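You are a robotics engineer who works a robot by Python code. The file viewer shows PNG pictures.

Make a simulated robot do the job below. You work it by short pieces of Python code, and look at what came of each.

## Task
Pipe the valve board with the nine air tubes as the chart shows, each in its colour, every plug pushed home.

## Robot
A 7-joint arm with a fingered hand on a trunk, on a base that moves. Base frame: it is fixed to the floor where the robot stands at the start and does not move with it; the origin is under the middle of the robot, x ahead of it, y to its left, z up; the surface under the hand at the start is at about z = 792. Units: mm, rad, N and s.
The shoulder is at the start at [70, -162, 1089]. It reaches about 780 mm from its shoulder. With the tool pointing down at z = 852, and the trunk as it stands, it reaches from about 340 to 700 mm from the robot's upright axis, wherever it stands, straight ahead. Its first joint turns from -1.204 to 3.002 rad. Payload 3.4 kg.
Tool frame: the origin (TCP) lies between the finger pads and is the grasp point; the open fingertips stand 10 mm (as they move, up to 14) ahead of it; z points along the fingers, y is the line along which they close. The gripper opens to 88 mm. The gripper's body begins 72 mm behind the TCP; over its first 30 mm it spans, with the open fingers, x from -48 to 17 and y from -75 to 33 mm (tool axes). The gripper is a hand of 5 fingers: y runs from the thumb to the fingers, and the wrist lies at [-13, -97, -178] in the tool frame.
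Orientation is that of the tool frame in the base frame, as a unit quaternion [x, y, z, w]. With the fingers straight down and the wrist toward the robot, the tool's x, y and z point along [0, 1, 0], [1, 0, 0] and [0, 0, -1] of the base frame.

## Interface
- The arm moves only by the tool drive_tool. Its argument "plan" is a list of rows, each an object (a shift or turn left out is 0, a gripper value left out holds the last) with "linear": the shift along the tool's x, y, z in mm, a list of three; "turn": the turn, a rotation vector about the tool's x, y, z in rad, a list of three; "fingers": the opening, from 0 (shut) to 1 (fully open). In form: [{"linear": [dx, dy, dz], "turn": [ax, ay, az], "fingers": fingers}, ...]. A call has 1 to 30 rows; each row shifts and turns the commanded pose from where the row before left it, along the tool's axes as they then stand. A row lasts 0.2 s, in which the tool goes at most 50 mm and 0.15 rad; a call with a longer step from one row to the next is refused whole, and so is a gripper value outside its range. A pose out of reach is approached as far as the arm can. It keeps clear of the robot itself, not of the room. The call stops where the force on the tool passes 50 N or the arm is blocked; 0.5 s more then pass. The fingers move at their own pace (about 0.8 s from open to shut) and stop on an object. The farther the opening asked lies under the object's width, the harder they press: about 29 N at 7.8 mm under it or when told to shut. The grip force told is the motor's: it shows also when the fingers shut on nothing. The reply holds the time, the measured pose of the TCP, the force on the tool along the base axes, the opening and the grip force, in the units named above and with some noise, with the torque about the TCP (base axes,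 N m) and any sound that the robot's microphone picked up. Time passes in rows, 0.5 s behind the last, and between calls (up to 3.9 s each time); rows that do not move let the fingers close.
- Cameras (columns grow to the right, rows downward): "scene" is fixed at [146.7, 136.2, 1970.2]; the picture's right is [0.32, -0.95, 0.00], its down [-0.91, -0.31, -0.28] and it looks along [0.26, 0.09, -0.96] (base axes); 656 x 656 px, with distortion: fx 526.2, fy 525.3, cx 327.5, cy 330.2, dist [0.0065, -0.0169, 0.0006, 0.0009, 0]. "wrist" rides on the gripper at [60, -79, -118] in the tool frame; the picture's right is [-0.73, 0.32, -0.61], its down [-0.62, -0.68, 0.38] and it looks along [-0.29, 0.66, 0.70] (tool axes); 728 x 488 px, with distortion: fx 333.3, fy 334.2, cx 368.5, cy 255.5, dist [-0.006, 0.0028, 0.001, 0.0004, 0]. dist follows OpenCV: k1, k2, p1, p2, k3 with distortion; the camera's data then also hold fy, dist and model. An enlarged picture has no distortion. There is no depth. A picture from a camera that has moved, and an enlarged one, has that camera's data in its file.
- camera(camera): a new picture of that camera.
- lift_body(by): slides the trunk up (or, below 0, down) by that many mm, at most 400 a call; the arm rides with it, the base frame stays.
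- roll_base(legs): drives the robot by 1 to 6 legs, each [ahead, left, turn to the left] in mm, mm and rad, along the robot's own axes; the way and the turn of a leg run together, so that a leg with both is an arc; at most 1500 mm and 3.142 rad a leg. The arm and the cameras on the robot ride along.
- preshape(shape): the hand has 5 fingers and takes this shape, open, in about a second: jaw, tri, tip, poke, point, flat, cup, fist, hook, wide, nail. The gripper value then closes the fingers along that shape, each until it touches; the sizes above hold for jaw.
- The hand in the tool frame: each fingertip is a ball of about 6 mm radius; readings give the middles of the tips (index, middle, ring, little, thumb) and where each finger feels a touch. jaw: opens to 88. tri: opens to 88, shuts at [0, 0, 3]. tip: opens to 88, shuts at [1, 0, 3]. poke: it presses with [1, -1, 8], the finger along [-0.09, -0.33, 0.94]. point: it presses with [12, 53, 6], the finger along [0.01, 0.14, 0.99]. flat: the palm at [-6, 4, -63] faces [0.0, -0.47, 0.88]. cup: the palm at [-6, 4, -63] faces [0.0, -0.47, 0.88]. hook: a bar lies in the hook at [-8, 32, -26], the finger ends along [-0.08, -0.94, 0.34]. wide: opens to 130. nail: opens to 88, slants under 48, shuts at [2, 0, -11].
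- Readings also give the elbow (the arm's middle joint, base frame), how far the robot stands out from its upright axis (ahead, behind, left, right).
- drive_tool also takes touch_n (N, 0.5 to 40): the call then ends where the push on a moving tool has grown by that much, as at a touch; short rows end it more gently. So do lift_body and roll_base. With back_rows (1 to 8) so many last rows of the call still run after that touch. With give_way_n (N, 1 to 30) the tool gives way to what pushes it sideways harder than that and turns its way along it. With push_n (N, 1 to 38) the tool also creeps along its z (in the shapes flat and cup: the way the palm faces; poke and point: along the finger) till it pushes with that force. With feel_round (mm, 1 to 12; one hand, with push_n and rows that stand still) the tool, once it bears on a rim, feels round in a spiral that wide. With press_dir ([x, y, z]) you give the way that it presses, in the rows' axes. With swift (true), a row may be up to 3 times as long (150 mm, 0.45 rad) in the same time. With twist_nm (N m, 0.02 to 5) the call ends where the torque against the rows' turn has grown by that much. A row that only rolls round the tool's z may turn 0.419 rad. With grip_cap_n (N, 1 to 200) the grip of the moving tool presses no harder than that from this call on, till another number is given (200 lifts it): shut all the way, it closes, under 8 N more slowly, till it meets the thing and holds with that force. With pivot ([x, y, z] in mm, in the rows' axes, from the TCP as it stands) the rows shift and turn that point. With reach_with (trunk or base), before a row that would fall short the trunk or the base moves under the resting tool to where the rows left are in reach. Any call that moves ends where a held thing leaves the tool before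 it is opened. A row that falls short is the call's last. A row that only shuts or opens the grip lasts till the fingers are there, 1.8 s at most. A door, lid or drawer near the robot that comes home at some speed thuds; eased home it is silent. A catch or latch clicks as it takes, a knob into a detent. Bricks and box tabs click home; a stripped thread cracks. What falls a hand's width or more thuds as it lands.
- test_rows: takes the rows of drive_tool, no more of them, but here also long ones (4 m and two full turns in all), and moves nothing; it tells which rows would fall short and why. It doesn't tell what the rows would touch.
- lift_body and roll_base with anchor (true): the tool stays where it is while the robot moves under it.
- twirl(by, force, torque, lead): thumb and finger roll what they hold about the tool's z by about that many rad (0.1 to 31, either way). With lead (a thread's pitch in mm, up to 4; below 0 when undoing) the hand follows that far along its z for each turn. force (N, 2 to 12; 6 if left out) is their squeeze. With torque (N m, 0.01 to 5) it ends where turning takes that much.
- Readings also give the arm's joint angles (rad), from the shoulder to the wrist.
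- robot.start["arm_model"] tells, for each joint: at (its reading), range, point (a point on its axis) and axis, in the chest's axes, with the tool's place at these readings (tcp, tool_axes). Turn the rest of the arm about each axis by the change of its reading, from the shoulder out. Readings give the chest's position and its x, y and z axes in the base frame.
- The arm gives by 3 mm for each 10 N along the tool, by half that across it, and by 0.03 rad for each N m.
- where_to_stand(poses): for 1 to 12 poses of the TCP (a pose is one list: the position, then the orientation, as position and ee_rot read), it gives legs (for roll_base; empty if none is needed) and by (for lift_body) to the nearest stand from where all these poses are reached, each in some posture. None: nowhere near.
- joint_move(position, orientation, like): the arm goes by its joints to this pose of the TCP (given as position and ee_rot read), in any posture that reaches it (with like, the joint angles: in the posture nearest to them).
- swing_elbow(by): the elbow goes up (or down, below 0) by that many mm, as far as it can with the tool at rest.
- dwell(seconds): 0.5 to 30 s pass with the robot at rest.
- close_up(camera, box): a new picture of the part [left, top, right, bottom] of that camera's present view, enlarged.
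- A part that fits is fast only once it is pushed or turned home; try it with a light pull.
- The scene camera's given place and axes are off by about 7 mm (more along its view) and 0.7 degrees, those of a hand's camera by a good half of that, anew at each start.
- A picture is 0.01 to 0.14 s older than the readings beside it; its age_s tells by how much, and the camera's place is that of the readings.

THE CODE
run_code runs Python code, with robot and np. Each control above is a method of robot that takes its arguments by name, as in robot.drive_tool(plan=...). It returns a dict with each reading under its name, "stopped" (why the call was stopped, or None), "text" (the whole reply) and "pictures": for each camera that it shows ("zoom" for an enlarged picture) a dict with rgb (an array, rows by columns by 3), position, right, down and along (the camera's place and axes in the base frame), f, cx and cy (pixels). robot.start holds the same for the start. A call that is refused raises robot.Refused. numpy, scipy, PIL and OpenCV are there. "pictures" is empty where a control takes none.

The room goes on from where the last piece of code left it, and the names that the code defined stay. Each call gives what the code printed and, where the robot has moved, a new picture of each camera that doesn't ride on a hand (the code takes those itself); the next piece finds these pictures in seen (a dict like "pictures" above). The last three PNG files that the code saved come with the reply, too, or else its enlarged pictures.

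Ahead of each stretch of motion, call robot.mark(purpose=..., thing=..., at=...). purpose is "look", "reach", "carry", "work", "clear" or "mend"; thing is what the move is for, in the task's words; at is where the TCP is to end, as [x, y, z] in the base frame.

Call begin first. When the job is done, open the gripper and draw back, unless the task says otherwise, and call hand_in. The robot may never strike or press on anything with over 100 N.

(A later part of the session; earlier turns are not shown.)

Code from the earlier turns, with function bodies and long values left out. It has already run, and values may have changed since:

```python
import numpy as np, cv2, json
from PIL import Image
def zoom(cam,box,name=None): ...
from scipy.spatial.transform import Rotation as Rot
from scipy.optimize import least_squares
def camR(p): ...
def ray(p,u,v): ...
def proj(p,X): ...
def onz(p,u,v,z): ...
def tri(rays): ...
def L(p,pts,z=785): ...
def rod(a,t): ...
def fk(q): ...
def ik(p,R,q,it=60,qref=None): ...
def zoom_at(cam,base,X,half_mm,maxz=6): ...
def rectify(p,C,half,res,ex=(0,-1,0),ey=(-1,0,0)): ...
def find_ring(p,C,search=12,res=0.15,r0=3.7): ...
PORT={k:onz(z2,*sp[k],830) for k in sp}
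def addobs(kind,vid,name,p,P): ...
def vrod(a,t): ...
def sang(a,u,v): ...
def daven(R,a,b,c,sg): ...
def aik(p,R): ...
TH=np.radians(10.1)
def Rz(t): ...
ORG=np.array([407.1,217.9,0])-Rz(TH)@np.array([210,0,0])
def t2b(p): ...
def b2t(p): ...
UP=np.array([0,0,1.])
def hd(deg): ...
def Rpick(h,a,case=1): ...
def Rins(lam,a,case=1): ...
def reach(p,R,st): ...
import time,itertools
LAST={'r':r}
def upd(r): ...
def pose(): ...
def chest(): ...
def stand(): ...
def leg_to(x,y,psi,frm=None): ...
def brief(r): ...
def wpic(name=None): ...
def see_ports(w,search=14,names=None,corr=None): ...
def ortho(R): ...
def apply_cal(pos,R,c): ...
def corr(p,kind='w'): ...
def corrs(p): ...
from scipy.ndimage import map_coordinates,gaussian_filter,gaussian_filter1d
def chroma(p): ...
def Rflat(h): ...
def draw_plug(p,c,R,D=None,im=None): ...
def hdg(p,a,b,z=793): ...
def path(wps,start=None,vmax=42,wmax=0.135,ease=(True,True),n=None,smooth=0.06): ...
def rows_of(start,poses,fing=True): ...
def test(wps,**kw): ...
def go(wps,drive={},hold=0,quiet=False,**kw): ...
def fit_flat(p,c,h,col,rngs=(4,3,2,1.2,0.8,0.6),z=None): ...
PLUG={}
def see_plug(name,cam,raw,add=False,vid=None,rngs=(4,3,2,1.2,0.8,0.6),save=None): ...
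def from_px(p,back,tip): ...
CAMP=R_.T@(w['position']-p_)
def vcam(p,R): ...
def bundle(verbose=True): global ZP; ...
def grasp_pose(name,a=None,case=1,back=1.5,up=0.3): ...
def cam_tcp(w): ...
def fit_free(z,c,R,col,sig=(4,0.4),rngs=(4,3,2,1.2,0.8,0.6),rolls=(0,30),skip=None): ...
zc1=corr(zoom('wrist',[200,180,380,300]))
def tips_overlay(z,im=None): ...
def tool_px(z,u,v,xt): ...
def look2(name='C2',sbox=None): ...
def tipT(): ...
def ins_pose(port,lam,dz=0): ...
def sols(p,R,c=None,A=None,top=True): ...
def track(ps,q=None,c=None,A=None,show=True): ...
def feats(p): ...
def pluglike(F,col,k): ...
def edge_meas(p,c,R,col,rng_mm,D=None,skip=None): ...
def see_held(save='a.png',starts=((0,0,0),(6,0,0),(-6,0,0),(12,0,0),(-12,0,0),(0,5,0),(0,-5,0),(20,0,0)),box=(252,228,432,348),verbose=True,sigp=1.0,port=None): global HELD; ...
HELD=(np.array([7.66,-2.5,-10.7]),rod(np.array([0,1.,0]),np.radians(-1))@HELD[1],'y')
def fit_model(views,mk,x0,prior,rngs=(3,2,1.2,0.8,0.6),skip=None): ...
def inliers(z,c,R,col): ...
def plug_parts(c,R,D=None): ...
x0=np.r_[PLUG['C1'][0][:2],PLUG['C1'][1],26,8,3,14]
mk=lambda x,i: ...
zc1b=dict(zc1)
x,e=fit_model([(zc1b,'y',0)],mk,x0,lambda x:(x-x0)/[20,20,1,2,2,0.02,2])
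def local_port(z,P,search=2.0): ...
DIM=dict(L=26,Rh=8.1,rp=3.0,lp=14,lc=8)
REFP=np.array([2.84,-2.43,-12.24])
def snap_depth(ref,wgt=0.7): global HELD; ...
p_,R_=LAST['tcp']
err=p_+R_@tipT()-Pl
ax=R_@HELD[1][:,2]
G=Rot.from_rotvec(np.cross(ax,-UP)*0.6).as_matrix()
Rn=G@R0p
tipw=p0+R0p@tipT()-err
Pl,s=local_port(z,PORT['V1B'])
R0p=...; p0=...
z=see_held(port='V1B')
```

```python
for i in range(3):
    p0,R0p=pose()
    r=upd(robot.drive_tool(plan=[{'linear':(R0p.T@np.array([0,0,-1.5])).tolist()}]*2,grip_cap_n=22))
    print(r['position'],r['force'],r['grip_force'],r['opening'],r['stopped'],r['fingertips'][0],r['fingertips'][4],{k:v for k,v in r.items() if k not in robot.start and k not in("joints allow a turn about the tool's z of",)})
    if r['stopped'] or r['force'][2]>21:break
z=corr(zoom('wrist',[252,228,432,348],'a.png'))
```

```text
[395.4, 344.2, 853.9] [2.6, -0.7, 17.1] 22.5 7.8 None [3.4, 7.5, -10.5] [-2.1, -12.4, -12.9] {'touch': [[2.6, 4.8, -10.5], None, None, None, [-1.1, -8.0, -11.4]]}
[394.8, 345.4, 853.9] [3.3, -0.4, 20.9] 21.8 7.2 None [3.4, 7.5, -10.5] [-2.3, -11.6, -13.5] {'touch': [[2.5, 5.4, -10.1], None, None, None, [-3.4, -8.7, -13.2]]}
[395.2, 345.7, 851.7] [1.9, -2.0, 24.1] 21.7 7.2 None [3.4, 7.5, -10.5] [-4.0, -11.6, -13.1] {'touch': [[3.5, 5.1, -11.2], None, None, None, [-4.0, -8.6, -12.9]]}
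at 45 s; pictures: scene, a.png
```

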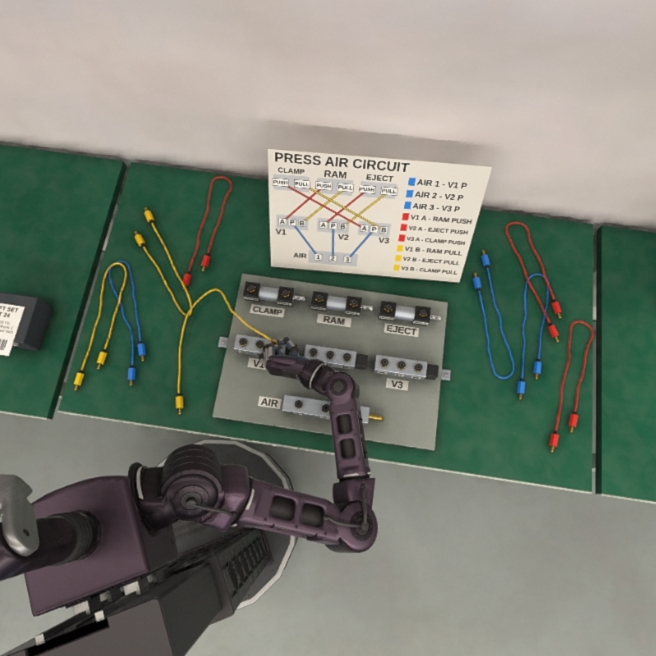

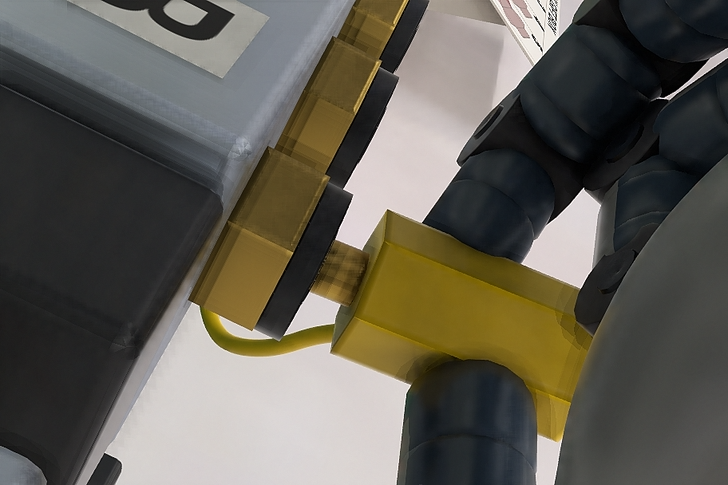

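```python
def seat(port,col='y',save='a.png',z=None,gaps=(0.5,3,5.5,8),R0_=None,verbose=True):
    "pose of a plug standing in a port: gap under its body, lean"
    if z is None:
        w=corr(wpic());z=corr(zoom_at('wrist',w,PORT[port]+[0,0,14],24))
    P=PORT[port];res=[]
    a=proj(z,P)[0];up=proj(z,P+UP*10)[0]-a;up/=np.linalg.norm(up);ppm=z['f']/((P-z['position'])@z['along'])
    skip=lambda q:(q-a)@up<0.6*ppm and abs((q-a)@np.array([up[1],-up[0]]))<4.5*ppm
    for g in gaps:
        for ro in(0,20,40):
            Rb=np.diag([1,-1,-1.])@Rz(np.radians(ro))
            def mk(x,i):
                R=Rot.from_rotvec(x[3:]).as_matrix()@Rb;return P+[x[0],x[1],0]-R[:,2]*(g+x[2]+13),R,DIM
            x,e=fit_model([(z,col,0)],mk,np.zeros(6),lambda x:x/[0.5,0.5,5,0.1,0.1,0.4],(2,1.3,0.8,0.5),skip)
            c,R,_=mk(x,0);res.append((inliers(z,c,R,col),g+x[2],c,R,x[:2],e[0]))
    res.sort(key=lambda t:-t[0]);s,g,c,R,xy,e=res[0]
    if verbose:print('gap %.1f'%g,'lean of top (deg)',np.degrees(-R[:2,2]),'shift',xy,e,[(round(t[0]),round(float(t[1]),1)) for t in res[:4]])
    if save:Image.fromarray(draw_plug(z,c,R)).save(save)
    return g,c,R
g,c,R=seat('V1B');p_,R_=pose();print(R_.T@(c-p_),R_.T@R[:,2],'tool y',R_[:,1],LAST['r']['torque'])
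zs=corrs(zoom('scene',[225,290,335,400]));Image.fromarray(draw_plug(zs,c,R)).save('b.png')
```

```text
gap 3.8 lean of top (deg) [-2.46  6.13] shift [0.48 0.24] (48, 0.06, -0.17) [(36, 3.8), (36, 3.8), (36, 3.7), (35, 3.7)]
[  0.34  -2.49 -11.6 ] [ 0.95 -0.15  0.26] tool y [-0.64  0.76  0.04] [-0.13, 0.25, 0.03]
at 45 s; pictures: a.png, b.png
```

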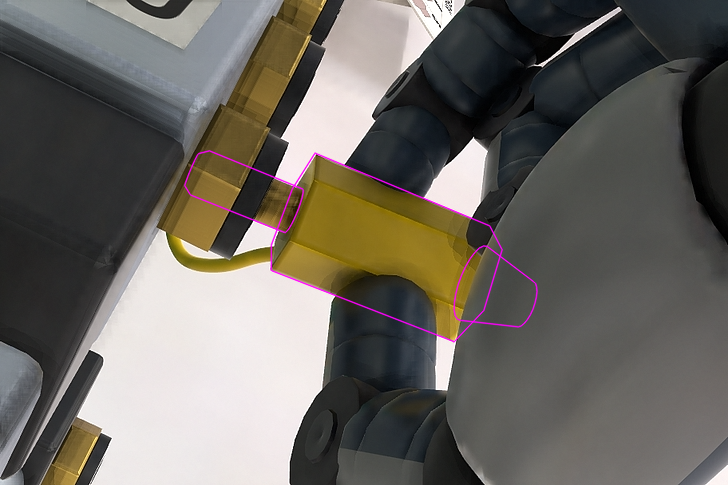

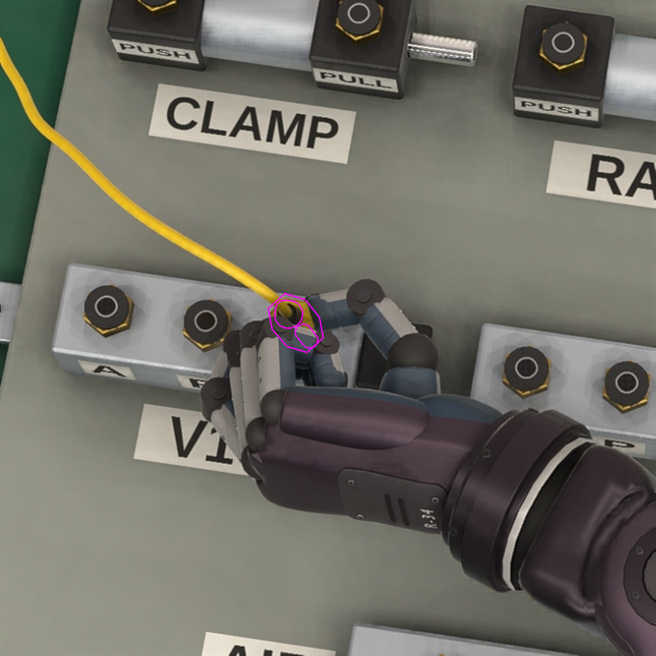

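```python
def show(r): print(r['position'],r['force'],r['grip_force'],r['opening'],r['stopped'],r['fingertips'][0],r['fingertips'][4],{k:v for k,v in r.items() if k not in robot.start and k not in("joints allow a turn about the tool's z of",)})
def nudge(dw,n=2,**kw):
    p0,R0p=pose();r=upd(robot.drive_tool(plan=[{'linear':(R0p.T@np.array(dw,float)/n).tolist()}]*n,**kw));show(r);return r
r=nudge([1.1,-2.6,0],3)
g,c,R=seat('V1B')
```

```text
[395.4, 344.2, 847.7] [-0.5, 2.4, 14.3] 22.3 6.5 None [3.4, 7.5, -10.5] [-3.3, -11.2, -12.7] {'touch': [[3.5, 4.5, -9.8], None, None, None, [-2.9, -7.3, -13.4]], 'heard': 'snap'}
gap -0.3 lean of top (deg) [-1.44  1.67] shift [0.21 0.43] (47, 0.05, -0.21) [(33, -0.3), (33, -0.3), (32, -0.3), (31, -0.3)]
at 46 s; pictures: scene, a.png
```

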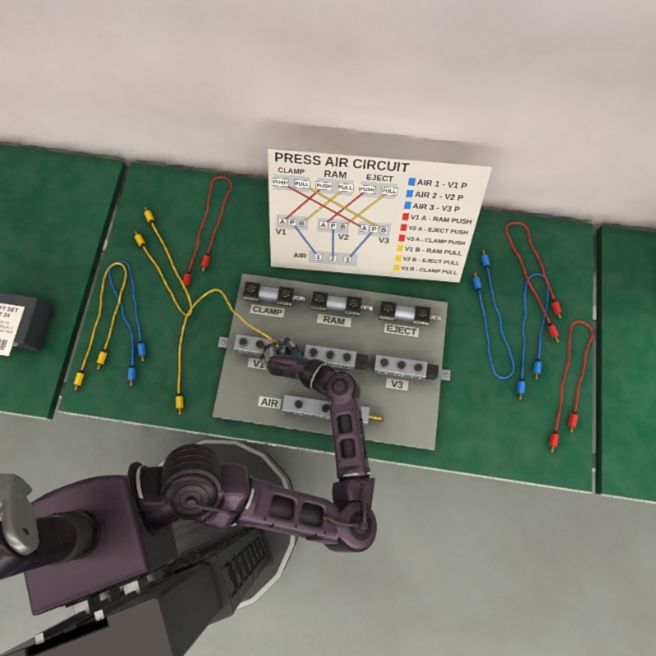

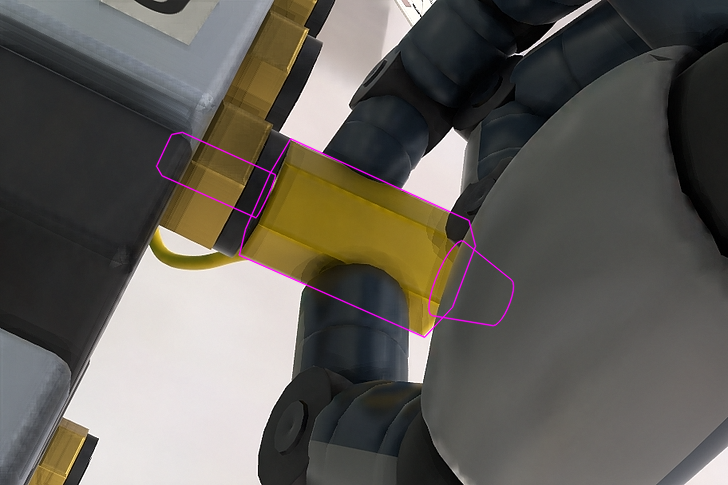

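```python
robot.mark(purpose='work',thing='plug of the yellow air tube in V1 B',at=(pose()[0]+[0,0,4]).tolist())
r=nudge([-0.3,0.8,9],4,touch_n=18)
if r['force'][2]>-3.5: r=nudge([0,0,2.5],2)
g,c,R=seat('V1B')
```

```text
[395.9, 343.9, 852.8] [-0.1, 0.2, -7.1] 21.9 6.4 None [3.4, 7.5, -10.5] [-0.1, -11.9, -12.3] {'touch': [[2.8, 4.8, -10.8], None, None, None, [-0.6, -9.0, -11.7]]}
gap -1.7 lean of top (deg) [ 0.22 -1.16] shift [0.42 0.33] (48, 0.03, -0.19) [(39, -1.7), (39, -1.7), (38, -1.6), (35, -1.6)]
at 47 s; pictures: scene, a.png
```

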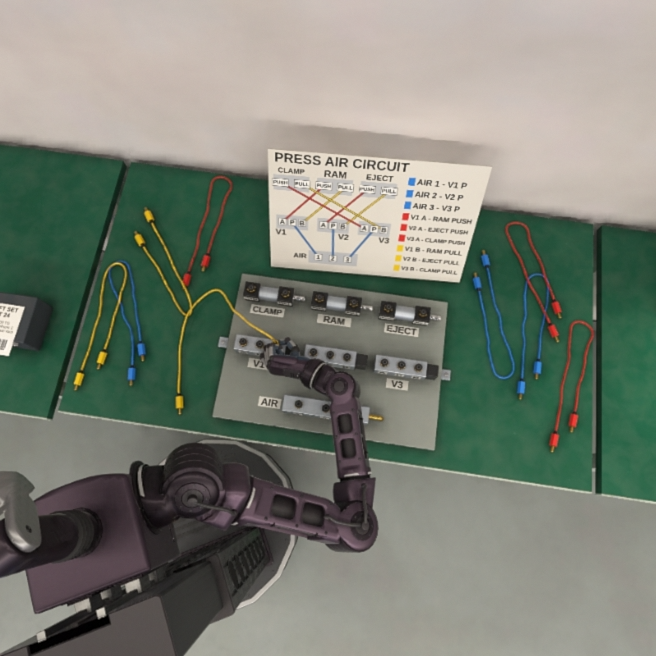

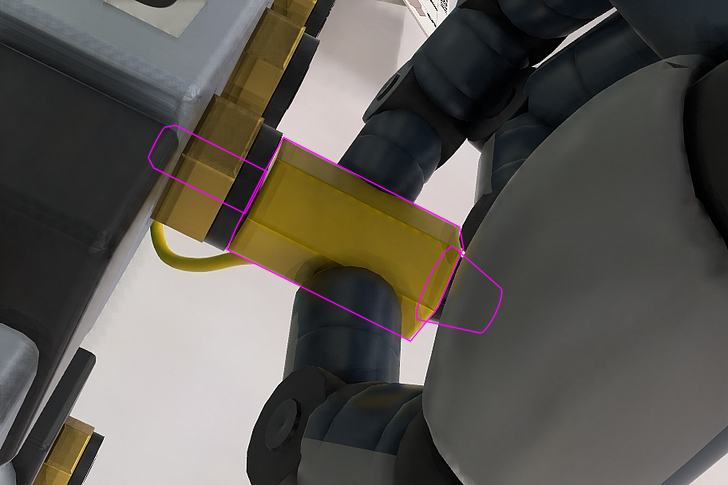

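```python
ZP=787.0
DONE={'V1B':'y'}
def scene_plugs(box,cols='yrb',save=None,show=True):
    "find lying plugs in a part of the scene picture"
    z=corrs(zoom('scene',box));F=feats(z);out=[];im=z['rgb'].copy();ppm=z['f']/1200
    for col in cols:
        m=pluglike(F,col,0).astype(np.uint8);dt=cv2.distanceTransform(m,cv2.DIST_L2,5)
        n,lab,stt,cen=cv2.connectedComponentsWithStats((dt>4.6*ppm).astype(np.uint8))
        for i in range(1,n):
            if stt[i,4]<25*ppm*ppm:continue
            yy,xx=np.nonzero(lab==i);P=np.array([onz(z,u,v,ZP+2) for u,v in zip(xx[::3],yy[::3])]);c=P.mean(0)
            e=np.linalg.eigh(np.cov(P[:,:2].T))[1][:,1];h=np.arctan2(e[1],e[0]);cand=[]
            for hh in(h,h+np.pi):
                c2,h2,e2=fit_flat(z,c,hh,col,(3,2,1.2,0.8));pin=proj(z,[c2+hd(np.degrees(h2))*s for s in(17,20,23)]);cone=proj(z,[c2-hd(np.degrees(h2))*s for s in(16,17,18)])
                smp=lambda uv:z['rgb'][np.clip(uv[:,1].astype(int),0,655),np.clip(uv[:,0].astype(int),0,655)].astype(float).mean(0)
                cand.append((smp(pin)[0]-smp(cone)[0],c2,h2,e2))
            s,c2,h2,e2=max(cand,key=lambda t:t[0]);out.append((c2,(h2+np.pi)%(2*np.pi)-np.pi,col));im=draw_plug(z,c2,Rflat(h2),im=im)
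            uv=proj(z,c2)[0];cv2.putText(im,str(len(out)-1),(int(uv[0])+14,int(uv[1])),0,0.6,(255,255,255),2)
            if show:print(len(out)-1,col,'table',b2t(c2)[:2],'hdg %.0f'%((np.degrees(h2-TH))%360),e2,round(s))
    if save:Image.fromarray(im).save(save)
    return out
found=scene_plugs([50,170,310,430],save='a.png')
```

```text
0 y table [506.49 500.95] hdg 37 (74, 0.13, 0.53) 108
1 y table [439.37 506.86] hdg 43 (73, 0.19, 0.44) 100
2 y table [134.04 517.09] hdg 175 (82, 0.15, 0.56) 127
3 y table [ 77.71 555.07] hdg 176 (86, 0.16, 0.4) 143
4 y table [ 61.72 317.6 ] hdg 197 (84, 0.15, 0.47) 125
5 r table [409.75 334.71] hdg 177 (111, 0.13, 0.82) 95
6 r table [354.71 369.45] hdg 179 (84, 0.2, 0.62) 128
7 b table [167.91 431.94] hdg 200 (83, 0.12, 0.66) 111
8 b table [107.99 440.51] hdg 192 (87, 0.12, 0.49) 116
at 47 s; pictures: a.png
```

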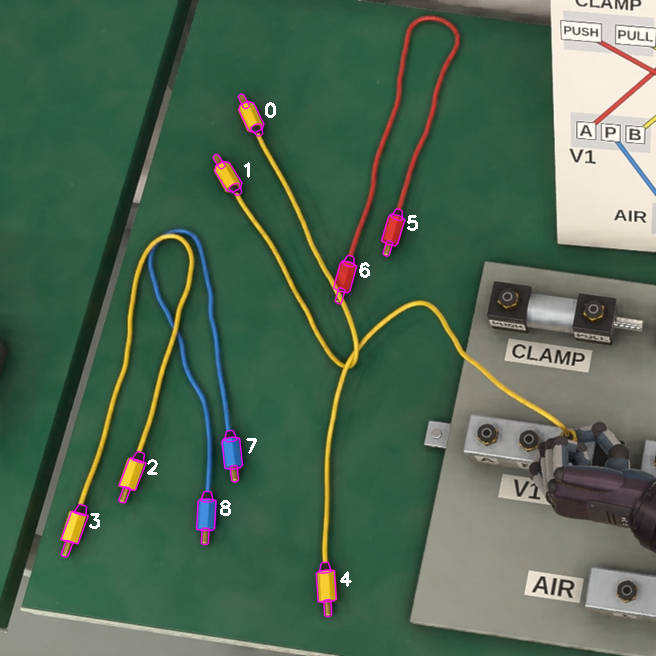

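```python
for k,i in dict(B2=0,B1=1,A2=2,A1=3,C1=4,rL2=5,rL1=6,bL2=7,bL1=8).items():PLUG[k]=found[i]
def nominal_held(a=60,col='y'):
    d=np.array([np.sin(np.radians(a)),0,np.cos(np.radians(a))]);return (np.array([2.7,-2.4,-12.0])+5.5*d,np.c_[[0,-1,0],np.cross(d,[0,-1,0]),d],col)
def ins_nom(port,lam,dz=0,a=62):
    global HELD
    H=HELD;HELD=nominal_held(a);o=ins_pose(port,lam,dz);HELD=H;return o
def stand_frame(st): return t2b((st[0],st[1],st[3])),Rz(np.radians(st[2])+TH)
def marg(pR,st):
    s=sols(*pR,*stand_frame(st));return {k:v[0] for k,v in s.items()}
def search(groups,ls,psis=(0,15,30,45,60,75,90),czs=(1000,1090,1180,1270),xs=(-230,),top=6):
    res=[]
    for st in itertools.product(xs,ls,psis,czs):
        ms=[]
        for g in groups:
            m=[marg(q,st) for q in g];b=[max(list(x.values())+[-1]) for x in m];i=int(np.argmax(b));ms.append((b[i],i,m[i]))
            if b[i]<0:break
        res.append((min(x[0] for x in ms),st,[(x[1],x[2]) for x in ms]))
    res.sort(key=lambda t:-t[0])
    for x in res[:top]:print(x)
    return res
gp=lambda k,a=59:grasp_pose(k,a=a,back=7.5,up=0)
print('B2+CLAMP_PULL');_=search([[gp('B2')],[ins_nom('CLAMP_PULL',l,-14) for l in(100,150,195,210)]],range(200,901,100))
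print('B1');_=search([[gp('B1')]],range(200,901,100),top=3)
print('rL1');_=search([[gp('rL1')],[ins_nom('RAM_PUSH',l,-14) for l in(100,150,195,210)]],range(0,601,100))
print('rL2');_=search([[gp('rL2')]],range(0,601,100),top=3)
print('rL2 a70');_=search([[gp('rL2',70)]],range(0,601,100),top=3)
print('rL2 near');_=search([[gp('rL2')]],range(0,601,100),xs=(-150,),top=3)
```

```text
B2+CLAMP_PULL
(0.71, (-230, 600, 60, 1180), [(0, {'flip': 0.71, 'norm': 0.13}), (0, {'flip': 0.76, 'norm': 0.04})])
(0.65, (-230, 700, 15, 1090), [(0, {'flip': 0.65, 'norm': 0.48}), (0, {'flip': 0.8})])
(0.65, (-230, 700, 30, 1090), [(0, {'flip': 0.65, 'norm': 0.4}), (0, {'flip': 0.77})])
(0.64, (-230, 500, 60, 1180), [(0, {'flip': 0.64, 'norm': 0.34}), (0, {'flip': 0.66})])
(0.63, (-230, 500, 75, 1180), [(0, {'flip': 0.69, 'norm': 0.23}), (0, {'flip': 0.63})])
(0.62, (-230, 700, 45, 1090), [(0, {'flip': 0.62, 'norm': 0.33}), (0, {'flip': 0.68, 'norm': 0.16})])
B1
(0.84, (-230, 900, 30, 1000), [(0, {'flip': 0.84, 'norm': 0.84})])
(0.83, (-230, 800, 30, 1090), [(0, {'flip': 0.83, 'norm': 0.33})])
(0.81, (-230, 800, 30, 1000), [(0, {'flip': 0.81, 'norm': 0.55})])
rL1
(0.2, (-230, 200, 60, 1090), [(0, {'flip': 0.16, 'norm': 0.2}), (2, {'flip': 0.4, 'norm': 0.4})])
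(0.18, (-230, 100, 75, 1000), [(0, {'flip': 0.14, 'norm': 0.18}), (0, {'flip': 0.22, 'norm': 0.22})])
(0.18, (-230, 200, 60, 1000), [(0, {'flip': 0.14, 'norm': 0.18}), (2, {'flip': 0.24, 'norm': 0.24})])
(0.18, (-230, 200, 75, 1090), [(0, {'flip': 0.14, 'norm': 0.18}), (0, {'flip': 0.36, 'norm': 0.19})])
(0.17, (-230, 200, 75, 1000), [(0, {'flip': 0.12, 'norm': 0.17}), (0, {'flip': 0.24, 'norm': 0.19})])
(0.16, (-230, 100, 60, 1000), [(0, {'flip': 0.13, 'norm': 0.16}), (3, {'flip': 0.28, 'norm': 0.28})])
rL2
(-1, (-230, 0, 0, 1000), [(0, {})])
(-1, (-230, 0, 0, 1090), [(0, {})])
(-1, (-230, 0, 0, 1180), [(0, {})])
rL2 a70
(0.17, (-230, 100, 75, 1000), [(0, {'flip': 0.15, 'norm': 0.17})])
(0.16, (-230, 200, 60, 1000), [(0, {'flip': 0.15, 'norm': 0.16})])
(0.15, (-230, 200, 75, 1000), [(0, {'flip': 0.12, 'norm': 0.15})])
rL2 near
(0.38, (-150, 100, 60, 1090), [(0, {'flip': 0.3, 'norm': 0.38})])
(0.37, (-150, 100, 75, 1090), [(0, {'flip': 0.3, 'norm': 0.37})])
(0.36, (-150, 100, 75, 1000), [(0, {'flip': 0.27, 'norm': 0.36})])
at 47 s; pictures: none, as the robot has not moved
```

```python
def lean_dir():
    R=pose()[1];h=-R[:,2].copy();h[2]=0;return h/np.linalg.norm(h)
def release(thing,out=45,up=70,f=0.33):
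    p,R=pose();h=lean_dir();end=p+h*out+UP*up
    robot.mark(purpose='clear',thing=thing,at=end.tolist())
    rows=[{'linear':(R.T@np.array([0,0,-1.0])).tolist(),'fingers':0.22},{'linear':(R.T@np.array([0,0,-0.5])).tolist(),'fingers':f}];LAST['f']=f
    st,ps=path([(p+h*out*0.55+UP*10,R,f),(end,R,f)],start=(p-UP*1.5,R),vmax=28)
    r=upd(robot.drive_tool(plan=rows+rows_of(st,ps)));brief(r);return r
r=release('plug of the yellow air tube in V1 B')
w=wpic('a.png');zs=zoom('scene',[150,240,350,440],'b.png')
for p_n,ls in(('V1P',(100,120,145)),('V1A',(100,120,145)),('CLAMP_PUSH',(90,110)),('V3B',(100,150,180,210))):
    print(p_n,ls);_=search([[ins_nom(p_n,l,-14) for l in ls]],range(-200,801,100),psis=(0,30,60),czs=(1090,1180),top=4)
```

```text
time: 49.6 | position: [360.6, 313.9, 922.5] | force: [0.2, 0.9, -0.5] | torque: [-0.02, -0.01, 0.02] | opening: 29.0 | grip_force: 0.1 | joint angles: [2.019, 2.527, -1.981, 2.178, 2.436, -1.018, -2.665] | stopped: None
    joints allow a turn about the tool's z of : [0.524, -1.222]
V1P (100, 120, 145)
(0.95, (-230, 700, 0, 1180), [(1, {'flip': 0.95, 'norm': 0.51})])
(0.89, (-230, 700, 0, 1090), [(2, {'flip': 0.76, 'norm': 0.89})])
(0.88, (-230, 800, 0, 1090), [(0, {'flip': 0.88, 'norm': 0.09})])
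(0.8, (-230, 600, 0, 1180), [(2, {'flip': 0.8, 'norm': 0.8})])
V1A (100, 120, 145)
(1.0, (-230, 700, 0, 1180), [(2, {'flip': 0.91, 'norm': 1.0})])
(0.93, (-230, 800, 0, 1090), [(1, {'flip': 0.93, 'norm': 0.69})])
(0.88, (-230, 800, 0, 1180), [(0, {'flip': 0.88, 'norm': 0.06})])
(0.83, (-230, 700, 0, 1090), [(2, {'flip': 0.83, 'norm': 0.83})])
CLAMP_PUSH (90, 110)
(0.88, (-230, 700, 30, 1180), [(1, {'flip': 0.88, 'norm': 0.13})])
(0.81, (-230, 700, 0, 1180), [(1, {'flip': 0.81})])
(0.72, (-230, 600, 60, 1180), [(0, {'flip': 0.72, 'norm': 0.04})])
(0.71, (-230, 700, 30, 1090), [(0, {'flip': 0.71})])
V3B (100, 150, 180, 210)
(0.97, (-230, 300, 0, 1180), [(1, {'flip': 0.68, 'norm': 0.97})])
(0.88, (-230, 300, 0, 1090), [(1, {'flip': 0.74, 'norm': 0.88})])
(0.87, (-230, 400, 0, 1180), [(0, {'flip': 0.87, 'norm': 0.04})])
(0.83, (-230, 400, 30, 1180), [(0, {'flip': 0.83, 'norm': 0.33})])
at 50 s; pictures: scene, a.png, b.png
```

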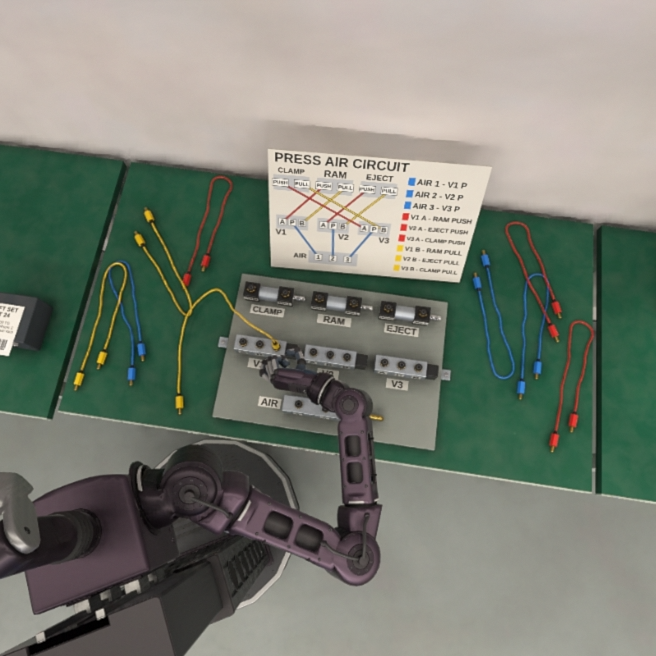

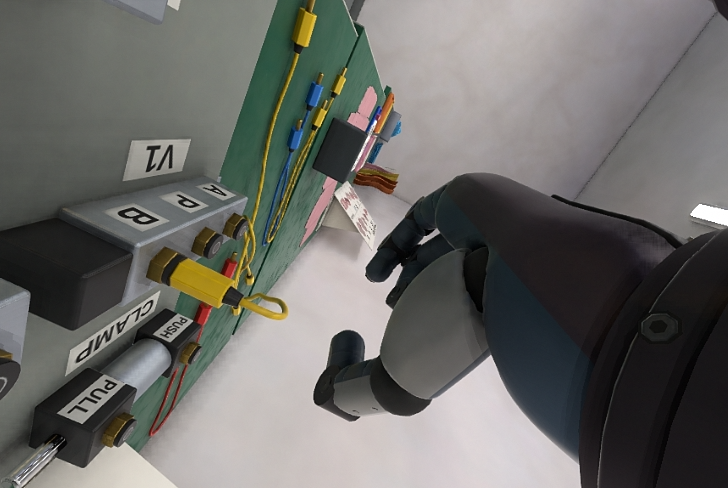

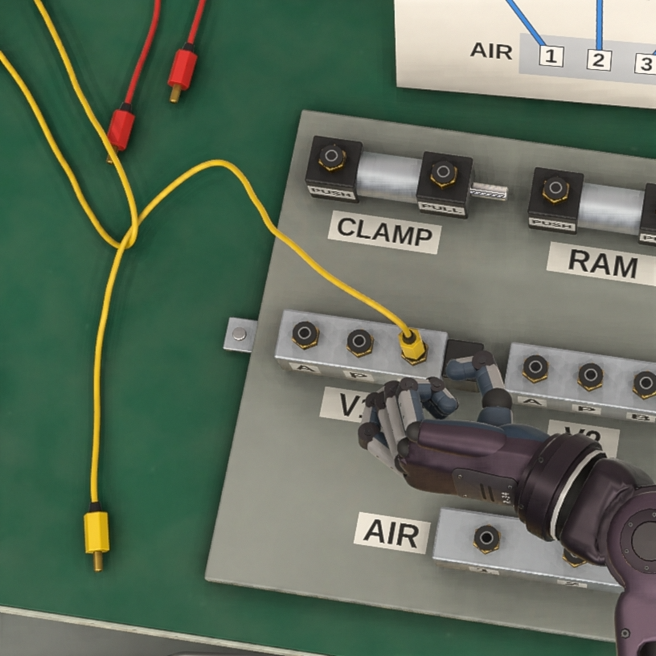

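```python
Sc=corrs(seen['scene'])
print([b2t(onz(Sc,*q,780)) for q in [(58,412),(590,491),(130,161),(593,224)]])
zs=zoom('scene',[10,370,120,480],'a.png')
def allsols(pR,st):
    c,A=stand_frame(st);Q,m,E=aik(A.T@(pR[0]-c),A.T@pR[1]);Ew=E@A.T+c;out=[]
    ok=(Ew[:,2]>930)&~((np.abs(E[:,1])<170)&(E[:,0]<210))&(Q[:,2]<0.8)
    for nm,k in(('norm',Q[:,5]>=0),('flip-',(Q[:,5]<0)&(Q[:,4]<0)),('flip+',(Q[:,5]<0)&(Q[:,4]>=0))):
        kk=k&ok
        if kk.any():i=np.argmax(np.where(kk,m,-9));out.append((nm,round(float(m[i]),2),Q[i],b2t(Ew[i]).round()))
    return out
for st in [(-245,550,30,1090),(-245,620,30,1090),(-245,550,45,1090)]:
    print(st)
    for nm,pR in(('B2',gp('B2')),('B1',gp('B1')),('CP100',ins_nom('CLAMP_PULL',100,-14)),('CP150',ins_nom('CLAMP_PULL',150,-14)),('CP200',ins_nom('CLAMP_PULL',200,-14))):
        for s in allsols(pR,st):print('  ',nm,*s)
```

```text
[array([ -2.27, 583.85, 780.  ]), array([  13.9 , -607.69,  780.  ]), array([657.63, 593.83, 780.  ]), array([ 666.25, -604.04,  780.  ])]
(-245, 550, 30, 1090)
   B2 norm 0.44 [ 1.5   0.85 -2.13  1.21 -2.39  0.91 -0.57] [ 195.  369. 1061.]
   B2 flip+ 0.47 [ 1.44  0.87 -2.01  1.21  0.71 -0.94  2.53] [ 192.  363. 1051.]
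   B1 norm 0.29 [ 1.58  0.99 -2.2   1.6  -2.58  1.02 -0.41] [ 182.  327. 1076.]
   B1 flip+ 0.34 [ 1.49  1.02 -2.06  1.6   0.54 -1.06  2.67] [ 177.  319. 1062.]
   CP100 flip- 0.32 [-0.57  0.97  0.65  1.74 -0.01 -1.09  0.  ] [-31. 183. 942.]
   CP100 flip+ 0.46 [-0.66  2.11 -0.64  1.74  0.16 -0.96  1.65] [ 124.  261. 1190.]
   CP150 norm 0.68 [ 0.48  1.89 -1.57  1.49  1.57  0.65 -0.88] [  19.  168. 1152.]
   CP150 flip- 0.68 [ 0.48  1.89 -1.57  1.49 -1.57 -0.65  2.26] [  19.  168. 1152.]
   CP150 flip+ 0.4 [ 2.01  2.14 -2.16  1.49  2.25 -0.26 -2.23] [ -78.  146. 1013.]
(-245, 620, 30, 1090)
   B2 norm 0.42 [ 1.48  1.02 -2.08  1.24 -2.44  0.82 -0.65] [ 178.  390. 1059.]
   B2 flip+ 0.55 [ 1.39  1.04 -1.93  1.24  0.67 -0.86  2.44] [ 174.  385. 1049.]
   B1 norm 0.23 [ 1.67  1.15 -2.34  1.63 -2.63  0.89 -0.43] [ 160.  353. 1086.]
   B1 flip+ 0.44 [ 1.42  1.21 -1.97  1.63  0.49 -0.96  2.56] [ 148.  338. 1059.]
   CP100 flip- 0.45 [-0.71  2.07 -0.78  1.54 -0.   -0.78  1.86] [ 122.  322. 1176.]
   CP100 flip+ 0.63 [-0.3   1.91 -0.88  1.54  0.03 -0.78  1.49] [  81.  278. 1165.]
   CP150 norm 0.66 [ 0.85  1.82 -1.9   1.13  1.14  0.7  -0.45] [  11.  229. 1116.]
   CP150 flip- 0.39 [-0.08  1.8  -1.37  1.13 -1.59 -0.95  2.62] [  57.  254. 1133.]
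   CP150 flip+ 0.43 [ 2.25  2.14 -2.14  1.13  2.29 -0.59 -2.45] [-58. 227. 987.]
(-245, 550, 45, 1090)
   B2 norm 0.38 [ 1.47  1.26 -2.07  1.37 -2.49  0.93 -0.53] [ 203.  365. 1065.]
   B2 flip+ 0.45 [ 1.31  1.28 -1.85  1.37  0.62 -0.97  2.55] [ 199.  359. 1054.]
   B1 norm 0.21 [ 1.66  1.39 -2.3   1.73 -2.66  1.03 -0.4 ] [ 185.  327. 1078.]
   B1 flip+ 0.33 [ 1.33  1.42 -1.91  1.73  0.47 -1.06  2.67] [ 179.  320. 1064.]
   CP100 flip- 0.24 [-0.91  2.14 -1.07  1.72 -0.   -0.91  2.38] [ 199.  380. 1170.]
   CP100 flip+ 0.5 [-0.46  2.04 -1.21  1.72  0.02 -0.91  2.02] [ 164.  325. 1190.]
   CP150 norm 0.42 [ 0.59  1.96 -2.14  1.38  1.69  0.99 -0.72] [  79.  230. 1161.]
   CP150 flip- 0.42 [ 0.59  1.96 -2.14  1.38 -1.45 -0.99  2.42] [  79.  230. 1161.]
   CP150 flip+ 0.16 [ 1.82  2.41 -2.01  1.38  2.69 -0.36 -2.64] [ -66.  182. 1027.]
at 50 s; pictures: a.png
```

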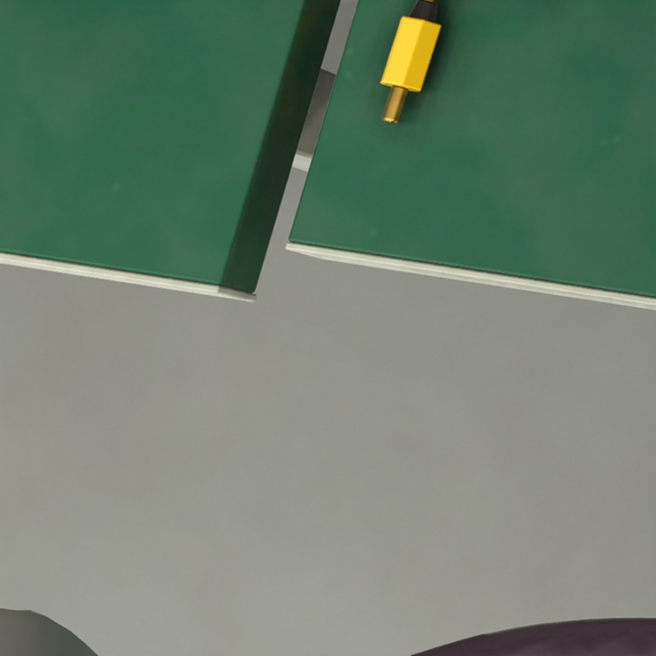

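```python
HS=[('itip',(2,18,-11),6.5),('ttip',(2,-19,-11),7),('iDIP',(3,27,-12),7),('iPIP',(5,37,-27),8),('iMCP',(8,28,-62),10),('tIP',(2,-32,-21),9),('tMCP',(4,-38,-47),11),('tbase',(4,-25,-80),16),
('mDIP',(-8,-1,-28),7.5),('mPIP',(-9,20,-28),8),('rPIP',(-22,15,-36),8),('lPIP',(-34,10,-45),8),('palm',(-14,5,-75),30),('palm2',(-14,-25,-95),30),('flange',(-13,-58,-127),38),('wrist',(-13,-97,-178),50),('cam',(61,-78,-121),19),('brk',(40,-72,-126),10)]
HP=np.array([h[1] for h in HS],float);HR=np.array([h[2] for h in HS],float)
def boxd(P,lo,hi):
    d=np.maximum(np.maximum(np.array(lo)-P,P-np.array(hi)),0);return np.linalg.norm(d,axis=1)
def clear(p,R,skip=(),table=True):
    Pb=p+HP@R.T;P=(Pb-ORG)@Rz(TH);out=[]
    obs={'board':((40,-250,780),(388,250,792)),'V1':((195,65,790),(228,218,827)),'V2':((195,-95,790),(228,58,827)),'V3':((195,-254,790),(228,-100,827)),'AIR':((75,-130,790),(108,82,827)),'cyl':((323,-240,790),(360,222,827)),'gift':((110,640,780),(270,760,860))}
    if table:obs['table']=((0,-2000,700),(660,2000,780))
    for k,(lo,hi) in obs.items():out.append((k,boxd(P,lo,hi)-HR))
    for k,X in PORT.items():
        if k in skip:continue
        top=873 if k in DONE else 838;dz=np.maximum(Pb[:,2]-top,0);dr=np.maximum(np.linalg.norm(Pb[:,:2]-X[:2],axis=1)-8.5,0);out.append((k,np.hypot(dz,dr)-HR))
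    n=np.array([-0.85,0,0.527]);q=P-np.array([414,0,782.]);s=q@np.array([0.527,0,0.85])
    out.append(('chart',np.sqrt(np.maximum(q@n,0)**2+np.maximum(np.abs(P[:,1]+53)-230,0)**2+np.maximum(s-300,0)**2)-HR))
    out.append(('wall',680-P[:,0]-HR))
    k,d=min(out,key=lambda t:t[1].min());return round(float(d.min()),1),k,HS[int(d.argmin())][0]
def check(wps,skip=(),table=True,**kw):
    st,ps=path(wps,**kw);cl=[clear(p,R,skip,table) for p,R,_ in ps];i=int(np.argmin([c[0] for c in cl]))
    tr=track(ps,show=False);rows=rows_of(st,ps);t=robot.test_rows(plan=rows[:30])['text'].split('\nfingertips')[0]
    print(len(rows),'rows |',t,'| clear',cl[i],'row',i,'| track',None if tr is None else {k:np.round(v,2).tolist() for k,v in tr.items()});return t.startswith('every')
pg,Rp=gp('B2')
robot.mark(purpose='reach',thing='plug of the second yellow air tube',at=pg.tolist())
r=upd(robot.roll_base(legs=[leg_to(-246,580,30)]));brief(r);print(stand())
p_,R_=pose()
Rmid=Rpick(np.degrees(TH)+130,65)
wps=[(t2b((290,480,960)),Rmid,0.33),(pg+[0,0,60],Rp,0.33)]
check(wps)
```

```text
time: 52.0 | position: [292.7, 605.8, 923.2] | force: [-0.3, -0.3, -0.1] | torque: [-0.01, -0.03, 0.01] | opening: 29.0 | grip_force: 0.1 | joint angles: [2.021, 2.527, -1.984, 2.176, 2.436, -1.018, -2.667] | stopped: None
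[-246.84  583.56   29.64 1086.4 ]
30 rows | every row is in reach | clear (59.9, 'table', 'ttip') row 29 | track {'q': [0.81, 0.89, -0.66, 1.33, 0.35, -1.3, 1.88], 'margin': 0.05, 'end': 0.11, 'step': 0.29, 'cost': 6.48, 'elbow': 959.08}
at 52 s; pictures: scene
```

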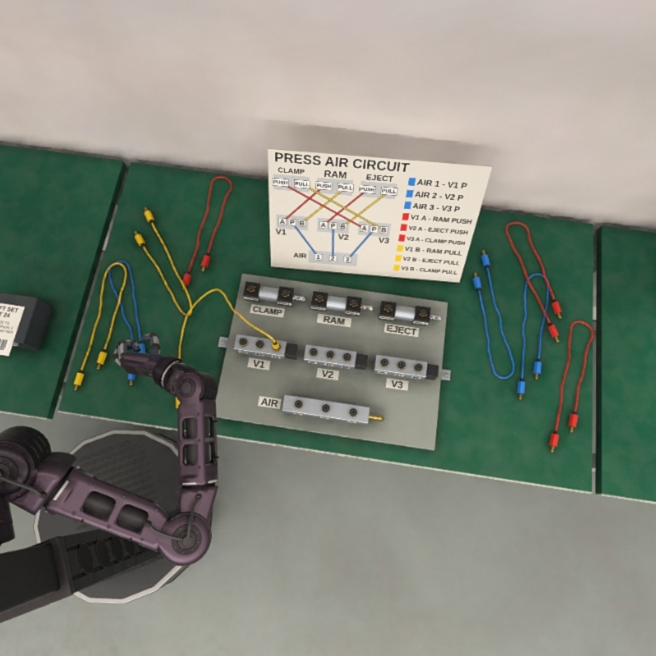

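```python
def jcheck(p,R,branch,verbose=True):
    st=stand();S=[s for s in allsols((p,R),st) if s[0]==branch]
    if not S: print('no such branch');return None
    q1=S[0][2];q0=np.array(LAST['r']['joint angles']);c,A=chest();cl=[];P=[]
    for s in np.linspace(0,1,25):
        t,Rr,Pj,_=fk(q0+(q1-q0)*s);cl.append(clear(c+A@t,A@Rr));P.append(np.r_[b2t(c+A@t),b2t(c+A@Pj[3])])
    P=np.array(P);i=int(np.argmin([x[0] for x in cl]));print(branch,'q',q1,'margin',S[0][1],'dq',q1-q0,'clear',cl[i],i,'min elbow',P[:,5].min().round())
    if verbose:print(P[::4].round())
    return q1
for b in('flip+','norm'):q1=jcheck(pg+[0,0,60],Rp,b)
```

```text
flip+ q [ 1.63  0.99 -2.07  1.33  0.8  -0.98  2.4 ] margin 0.43 dq [-0.39 -1.53 -0.08 -0.84 -1.64  0.04  5.07] clear (30.7, 'table', 'iDIP') 16 min elbow 972.0
[[ 165.  402.  924. -190.  202.  972.]
 [ 193.  377.  864. -122.  178. 1007.]
 [ 227.  355.  833.  -51.  177. 1040.]
 [ 279.  353.  819.   21.  196. 1065.]
 [ 350.  376.  814.   86.  235. 1082.]
 [ 431.  424.  817.  140.  291. 1089.]
 [ 504.  499.  836.  180.  359. 1085.]]
norm q [ 1.63  0.99 -2.07  1.33 -2.35  0.98 -0.74] margin 0.43 dq [-0.39 -1.53 -0.08 -0.84 -4.78  2.    1.93] clear (35.8, 'table', 'iDIP') 22 min elbow 972.0
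[[ 165.  402.  924. -190.  202.  972.]
 [ 283.  303.  879. -122.  178. 1007.]
 [ 390.  282.  952.  -51.  177. 1040.]
 [ 438.  390. 1005.   21.  196. 1065.]
 [ 427.  509.  947.   86.  235. 1082.]
 [ 432.  527.  844.  140.  291. 1089.]
 [ 504.  499.  836.  180.  359. 1085.]]
at 52 s; pictures: none, as the robot has not moved
```

```python
wps=[(t2b((290,480,950)),Rmid,0.33),(pg+[0,0,45],Rp,0.33)]
r=go(wps,wmax=0.145);print(r['elbow'])
w=wpic('a.png');z=see_plug('B2','wrist',w,save='b.png')
```

```text
time: 58.8 | position: [609.5, 760.2, 822.7] | force: [-0.4, 0.4, -0.2] | torque: [-0.02, 0.02, 0.01] | opening: 29.0 | grip_force: 0.0 | joint angles: [0.724, 0.806, -0.483, 1.323, 0.248, -1.309, 1.796] | stopped: None
    joints allow a turn about the tool's z of : [0.175, -1.222]
   off [ 0.21 -0.45  1.21] [-0.03  0.01 -0.19]
[277.9, 576.4, 934.2]
B2 wrist [611.23 763.64 787.  ] 44.9 d [0.08 0.55] -2.1 (71, 0.07, 0.02)
at 59 s; pictures: scene, a.png, b.png
```

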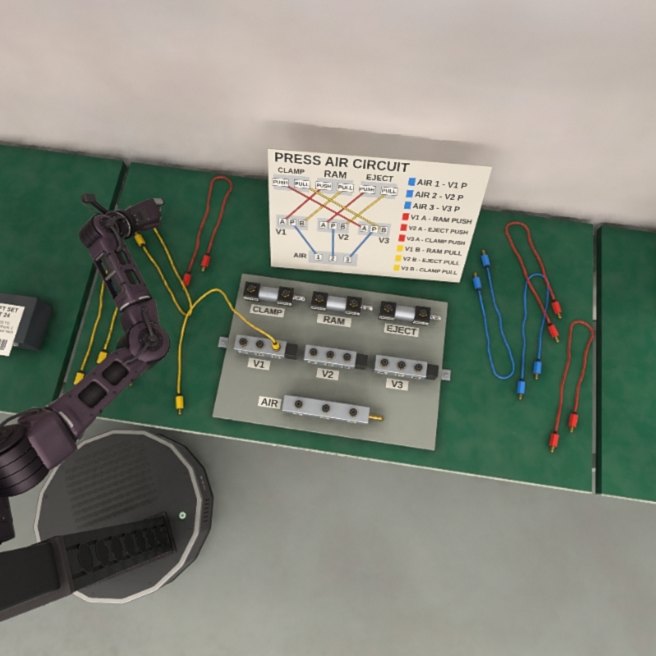

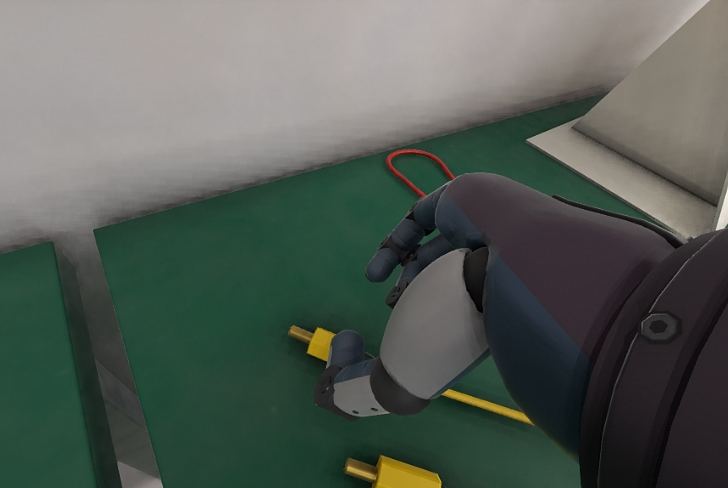

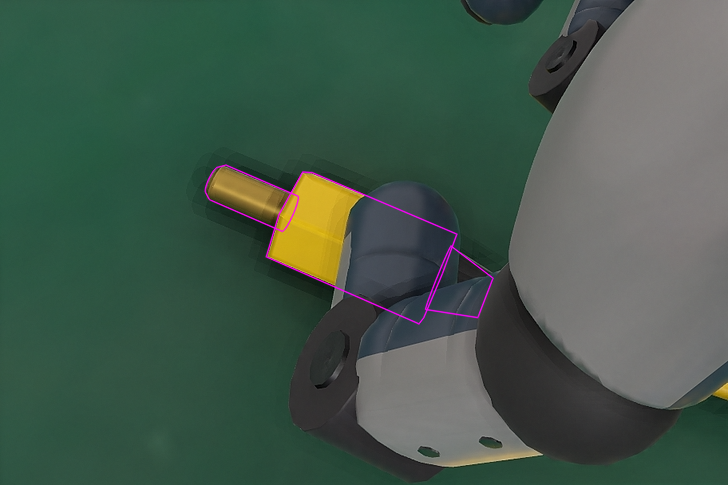

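```python
def pick(name,thing,a=59,back=7.5,up=0.6):
    global HELD,REFP
    pg,Rp=grasp_pose(name,a=a,back=back,up=up);robot.mark(purpose='reach',thing=thing,at=pg.tolist())
    if pose()[0][2]>pg[2]+13: r=go([(pg+[0,0,9],Rp)],vmax=20,quiet=True,ease=(True,True))
    r=go([(pg,Rp)],drive=dict(touch_n=2.5),vmax=4)
    r=upd(robot.drive_tool(plan=[{'fingers':0.0}],grip_cap_n=5));LAST['f']=0;show(r)
    c,h,col=PLUG[name];p_,R_=pose();HELD=(R_.T@(c-p_),R_.T@Rflat(h),col);HELD=(HELD[0]+[0,-2,-2],HELD[1],col)
    z=see_held('a.png',starts=((0,0,0),(0,0,15),(0,0,-15),(0,0,30),(5,0,0),(-5,0,0),(0,5,0),(0,-5,0)),sigp=2.5)
    d=HELD[1][:,2];REFP=HELD[0]+d*((np.array([2.5,-2.4,-11.5])-HELD[0])@d);print('pinch on axis',REFP,'behind centre',(HELD[0]-REFP)@d)
pick('B2','plug of the second yellow air tube')
```

```text
time: 61.4 | position: [608.4, 760.0, 777.9] | force: [0.0, -0.6, 0.7] | torque: [-0.01, -0.04, 0.03] | opening: 29.0 | grip_force: 0.1 | joint angles: [0.674, 0.752, -0.489, 1.239, 0.176, -1.223, 1.861] | stopped: None
    joints allow a turn about the tool's z of : [0.349, -2.094]
   off [-0.88 -1.27  0.81] [ 0.36 -0.11  0.17]
[608.5, 760.0, 778.0] [-0.1, -0.7, 0.4] 5.0 10.6 None [3.2, 8.9, -10.1] [1.8, -14.9, -11.5] {'mean force': [0.2, 0.05, 0.21], 'touch': [[1.3, 5.9, -8.8], None, None, None, [1.7, -10.2, -9.5]]}
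held c [ 8.68 -2.25 -6.92] a 57.6 yaw -0.4 hexx [-0.02 -1.    0.02] tip [31.48 -2.44  7.54] +- [0.11 0.08 0.2 ] (81, 0.01, 0.04) [76, 76, 76, 76, 76] | world axis [ 0.7   0.71 -0.02]
pinch on axis [  2.2   -2.2  -11.02] behind centre 7.666969918856068
at 63 s; pictures: scene, a.png
```

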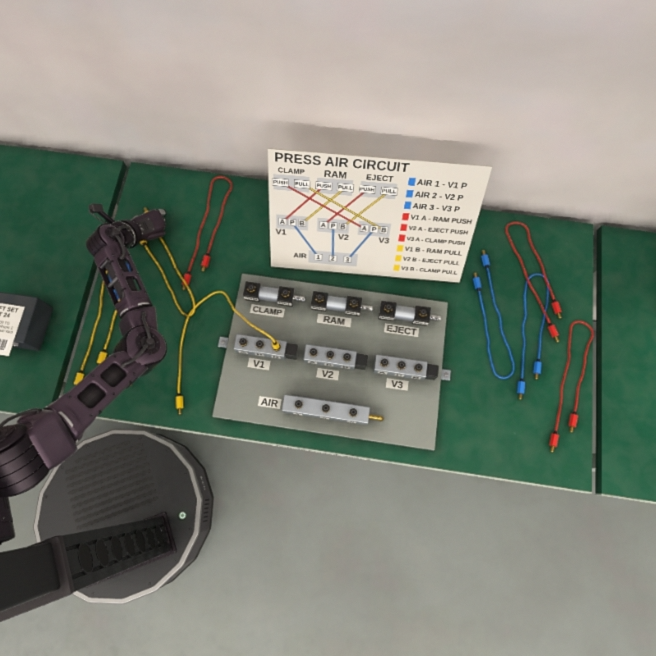

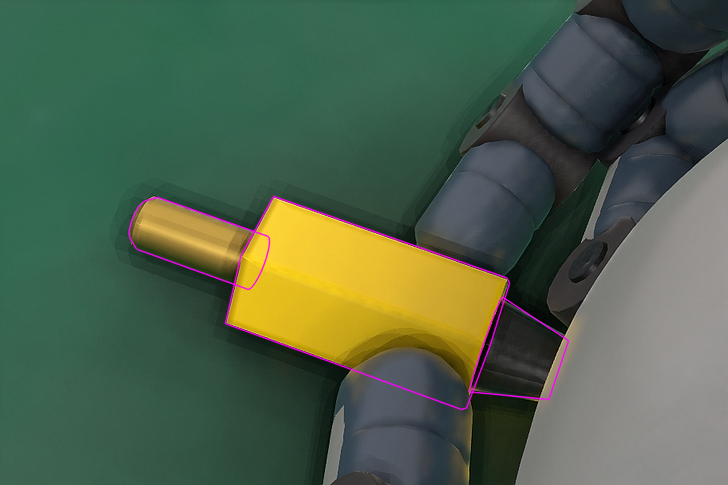

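```python
robot.mark(purpose='carry',thing='plug of the second yellow air tube',at=ins_pose('CLAMP_PULL',100,-14)[0].tolist())
p_,R_=pose()
r=go([(p_+[0,0,14],R_)],vmax=7,drive=dict(grip_cap_n=14),quiet=True);show(r)
z=see_held('a.png',starts=((0,0,0),(0,0,15),(0,0,-15),(0,0,30),(5,0,0),(-5,0,0),(0,5,0),(0,-5,0)),sigp=2)
for lam in(90,105,120,150):
    p,R=ins_pose('CLAMP_PULL',lam,-14);print(lam,'cam',b2t(p+R@CAMP),clear(p-[0,0,4],R,skip=('CLAMP_PULL',)),[s[:2] for s in allsols((p,R),stand())])
```

```text
[609.2, 761.5, 791.7] [0.3, 0.1, 0.9] 6.8 8.9 None [3.2, 8.9, -10.1] [1.6, -14.1, -10.8] {'touch': [[1.3, 4.8, -9.0], None, None, None, [1.0, -10.3, -8.1]]}
held c [ 8.17 -2.41 -6.43] a 58.7 yaw -0.8 hexx [-0.02 -1.   -0.  ] tip [31.25 -2.77  7.57] +- [0.14 0.12 0.31] (84, 0.02, -0.02) [76, 76, 76, 76, 76] | world axis [ 0.7   0.72 -0.  ]
90 cam [265.19 245.02 864.31] (20.5, 'cyl', 'ttip') [('norm', 0.1), ('flip-', 0.23), ('flip+', 0.51)]
105 cam [235.79 220.95 864.31] (16.0, 'V1', 'cam') [('flip-', 0.62), ('flip+', 0.62)]
120 cam [213.63 190.09 864.31] (3.4, 'V1A', 'cam') [('norm', 0.28), ('flip-', 0.67), ('flip+', 0.5)]
150 cam [196.44 116.74 864.31] (-10.7, 'V1B', 'cam') [('norm', 0.69), ('flip-', 0.46), ('flip+', 0.44)]
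at 65 s; pictures: scene, a.png
```

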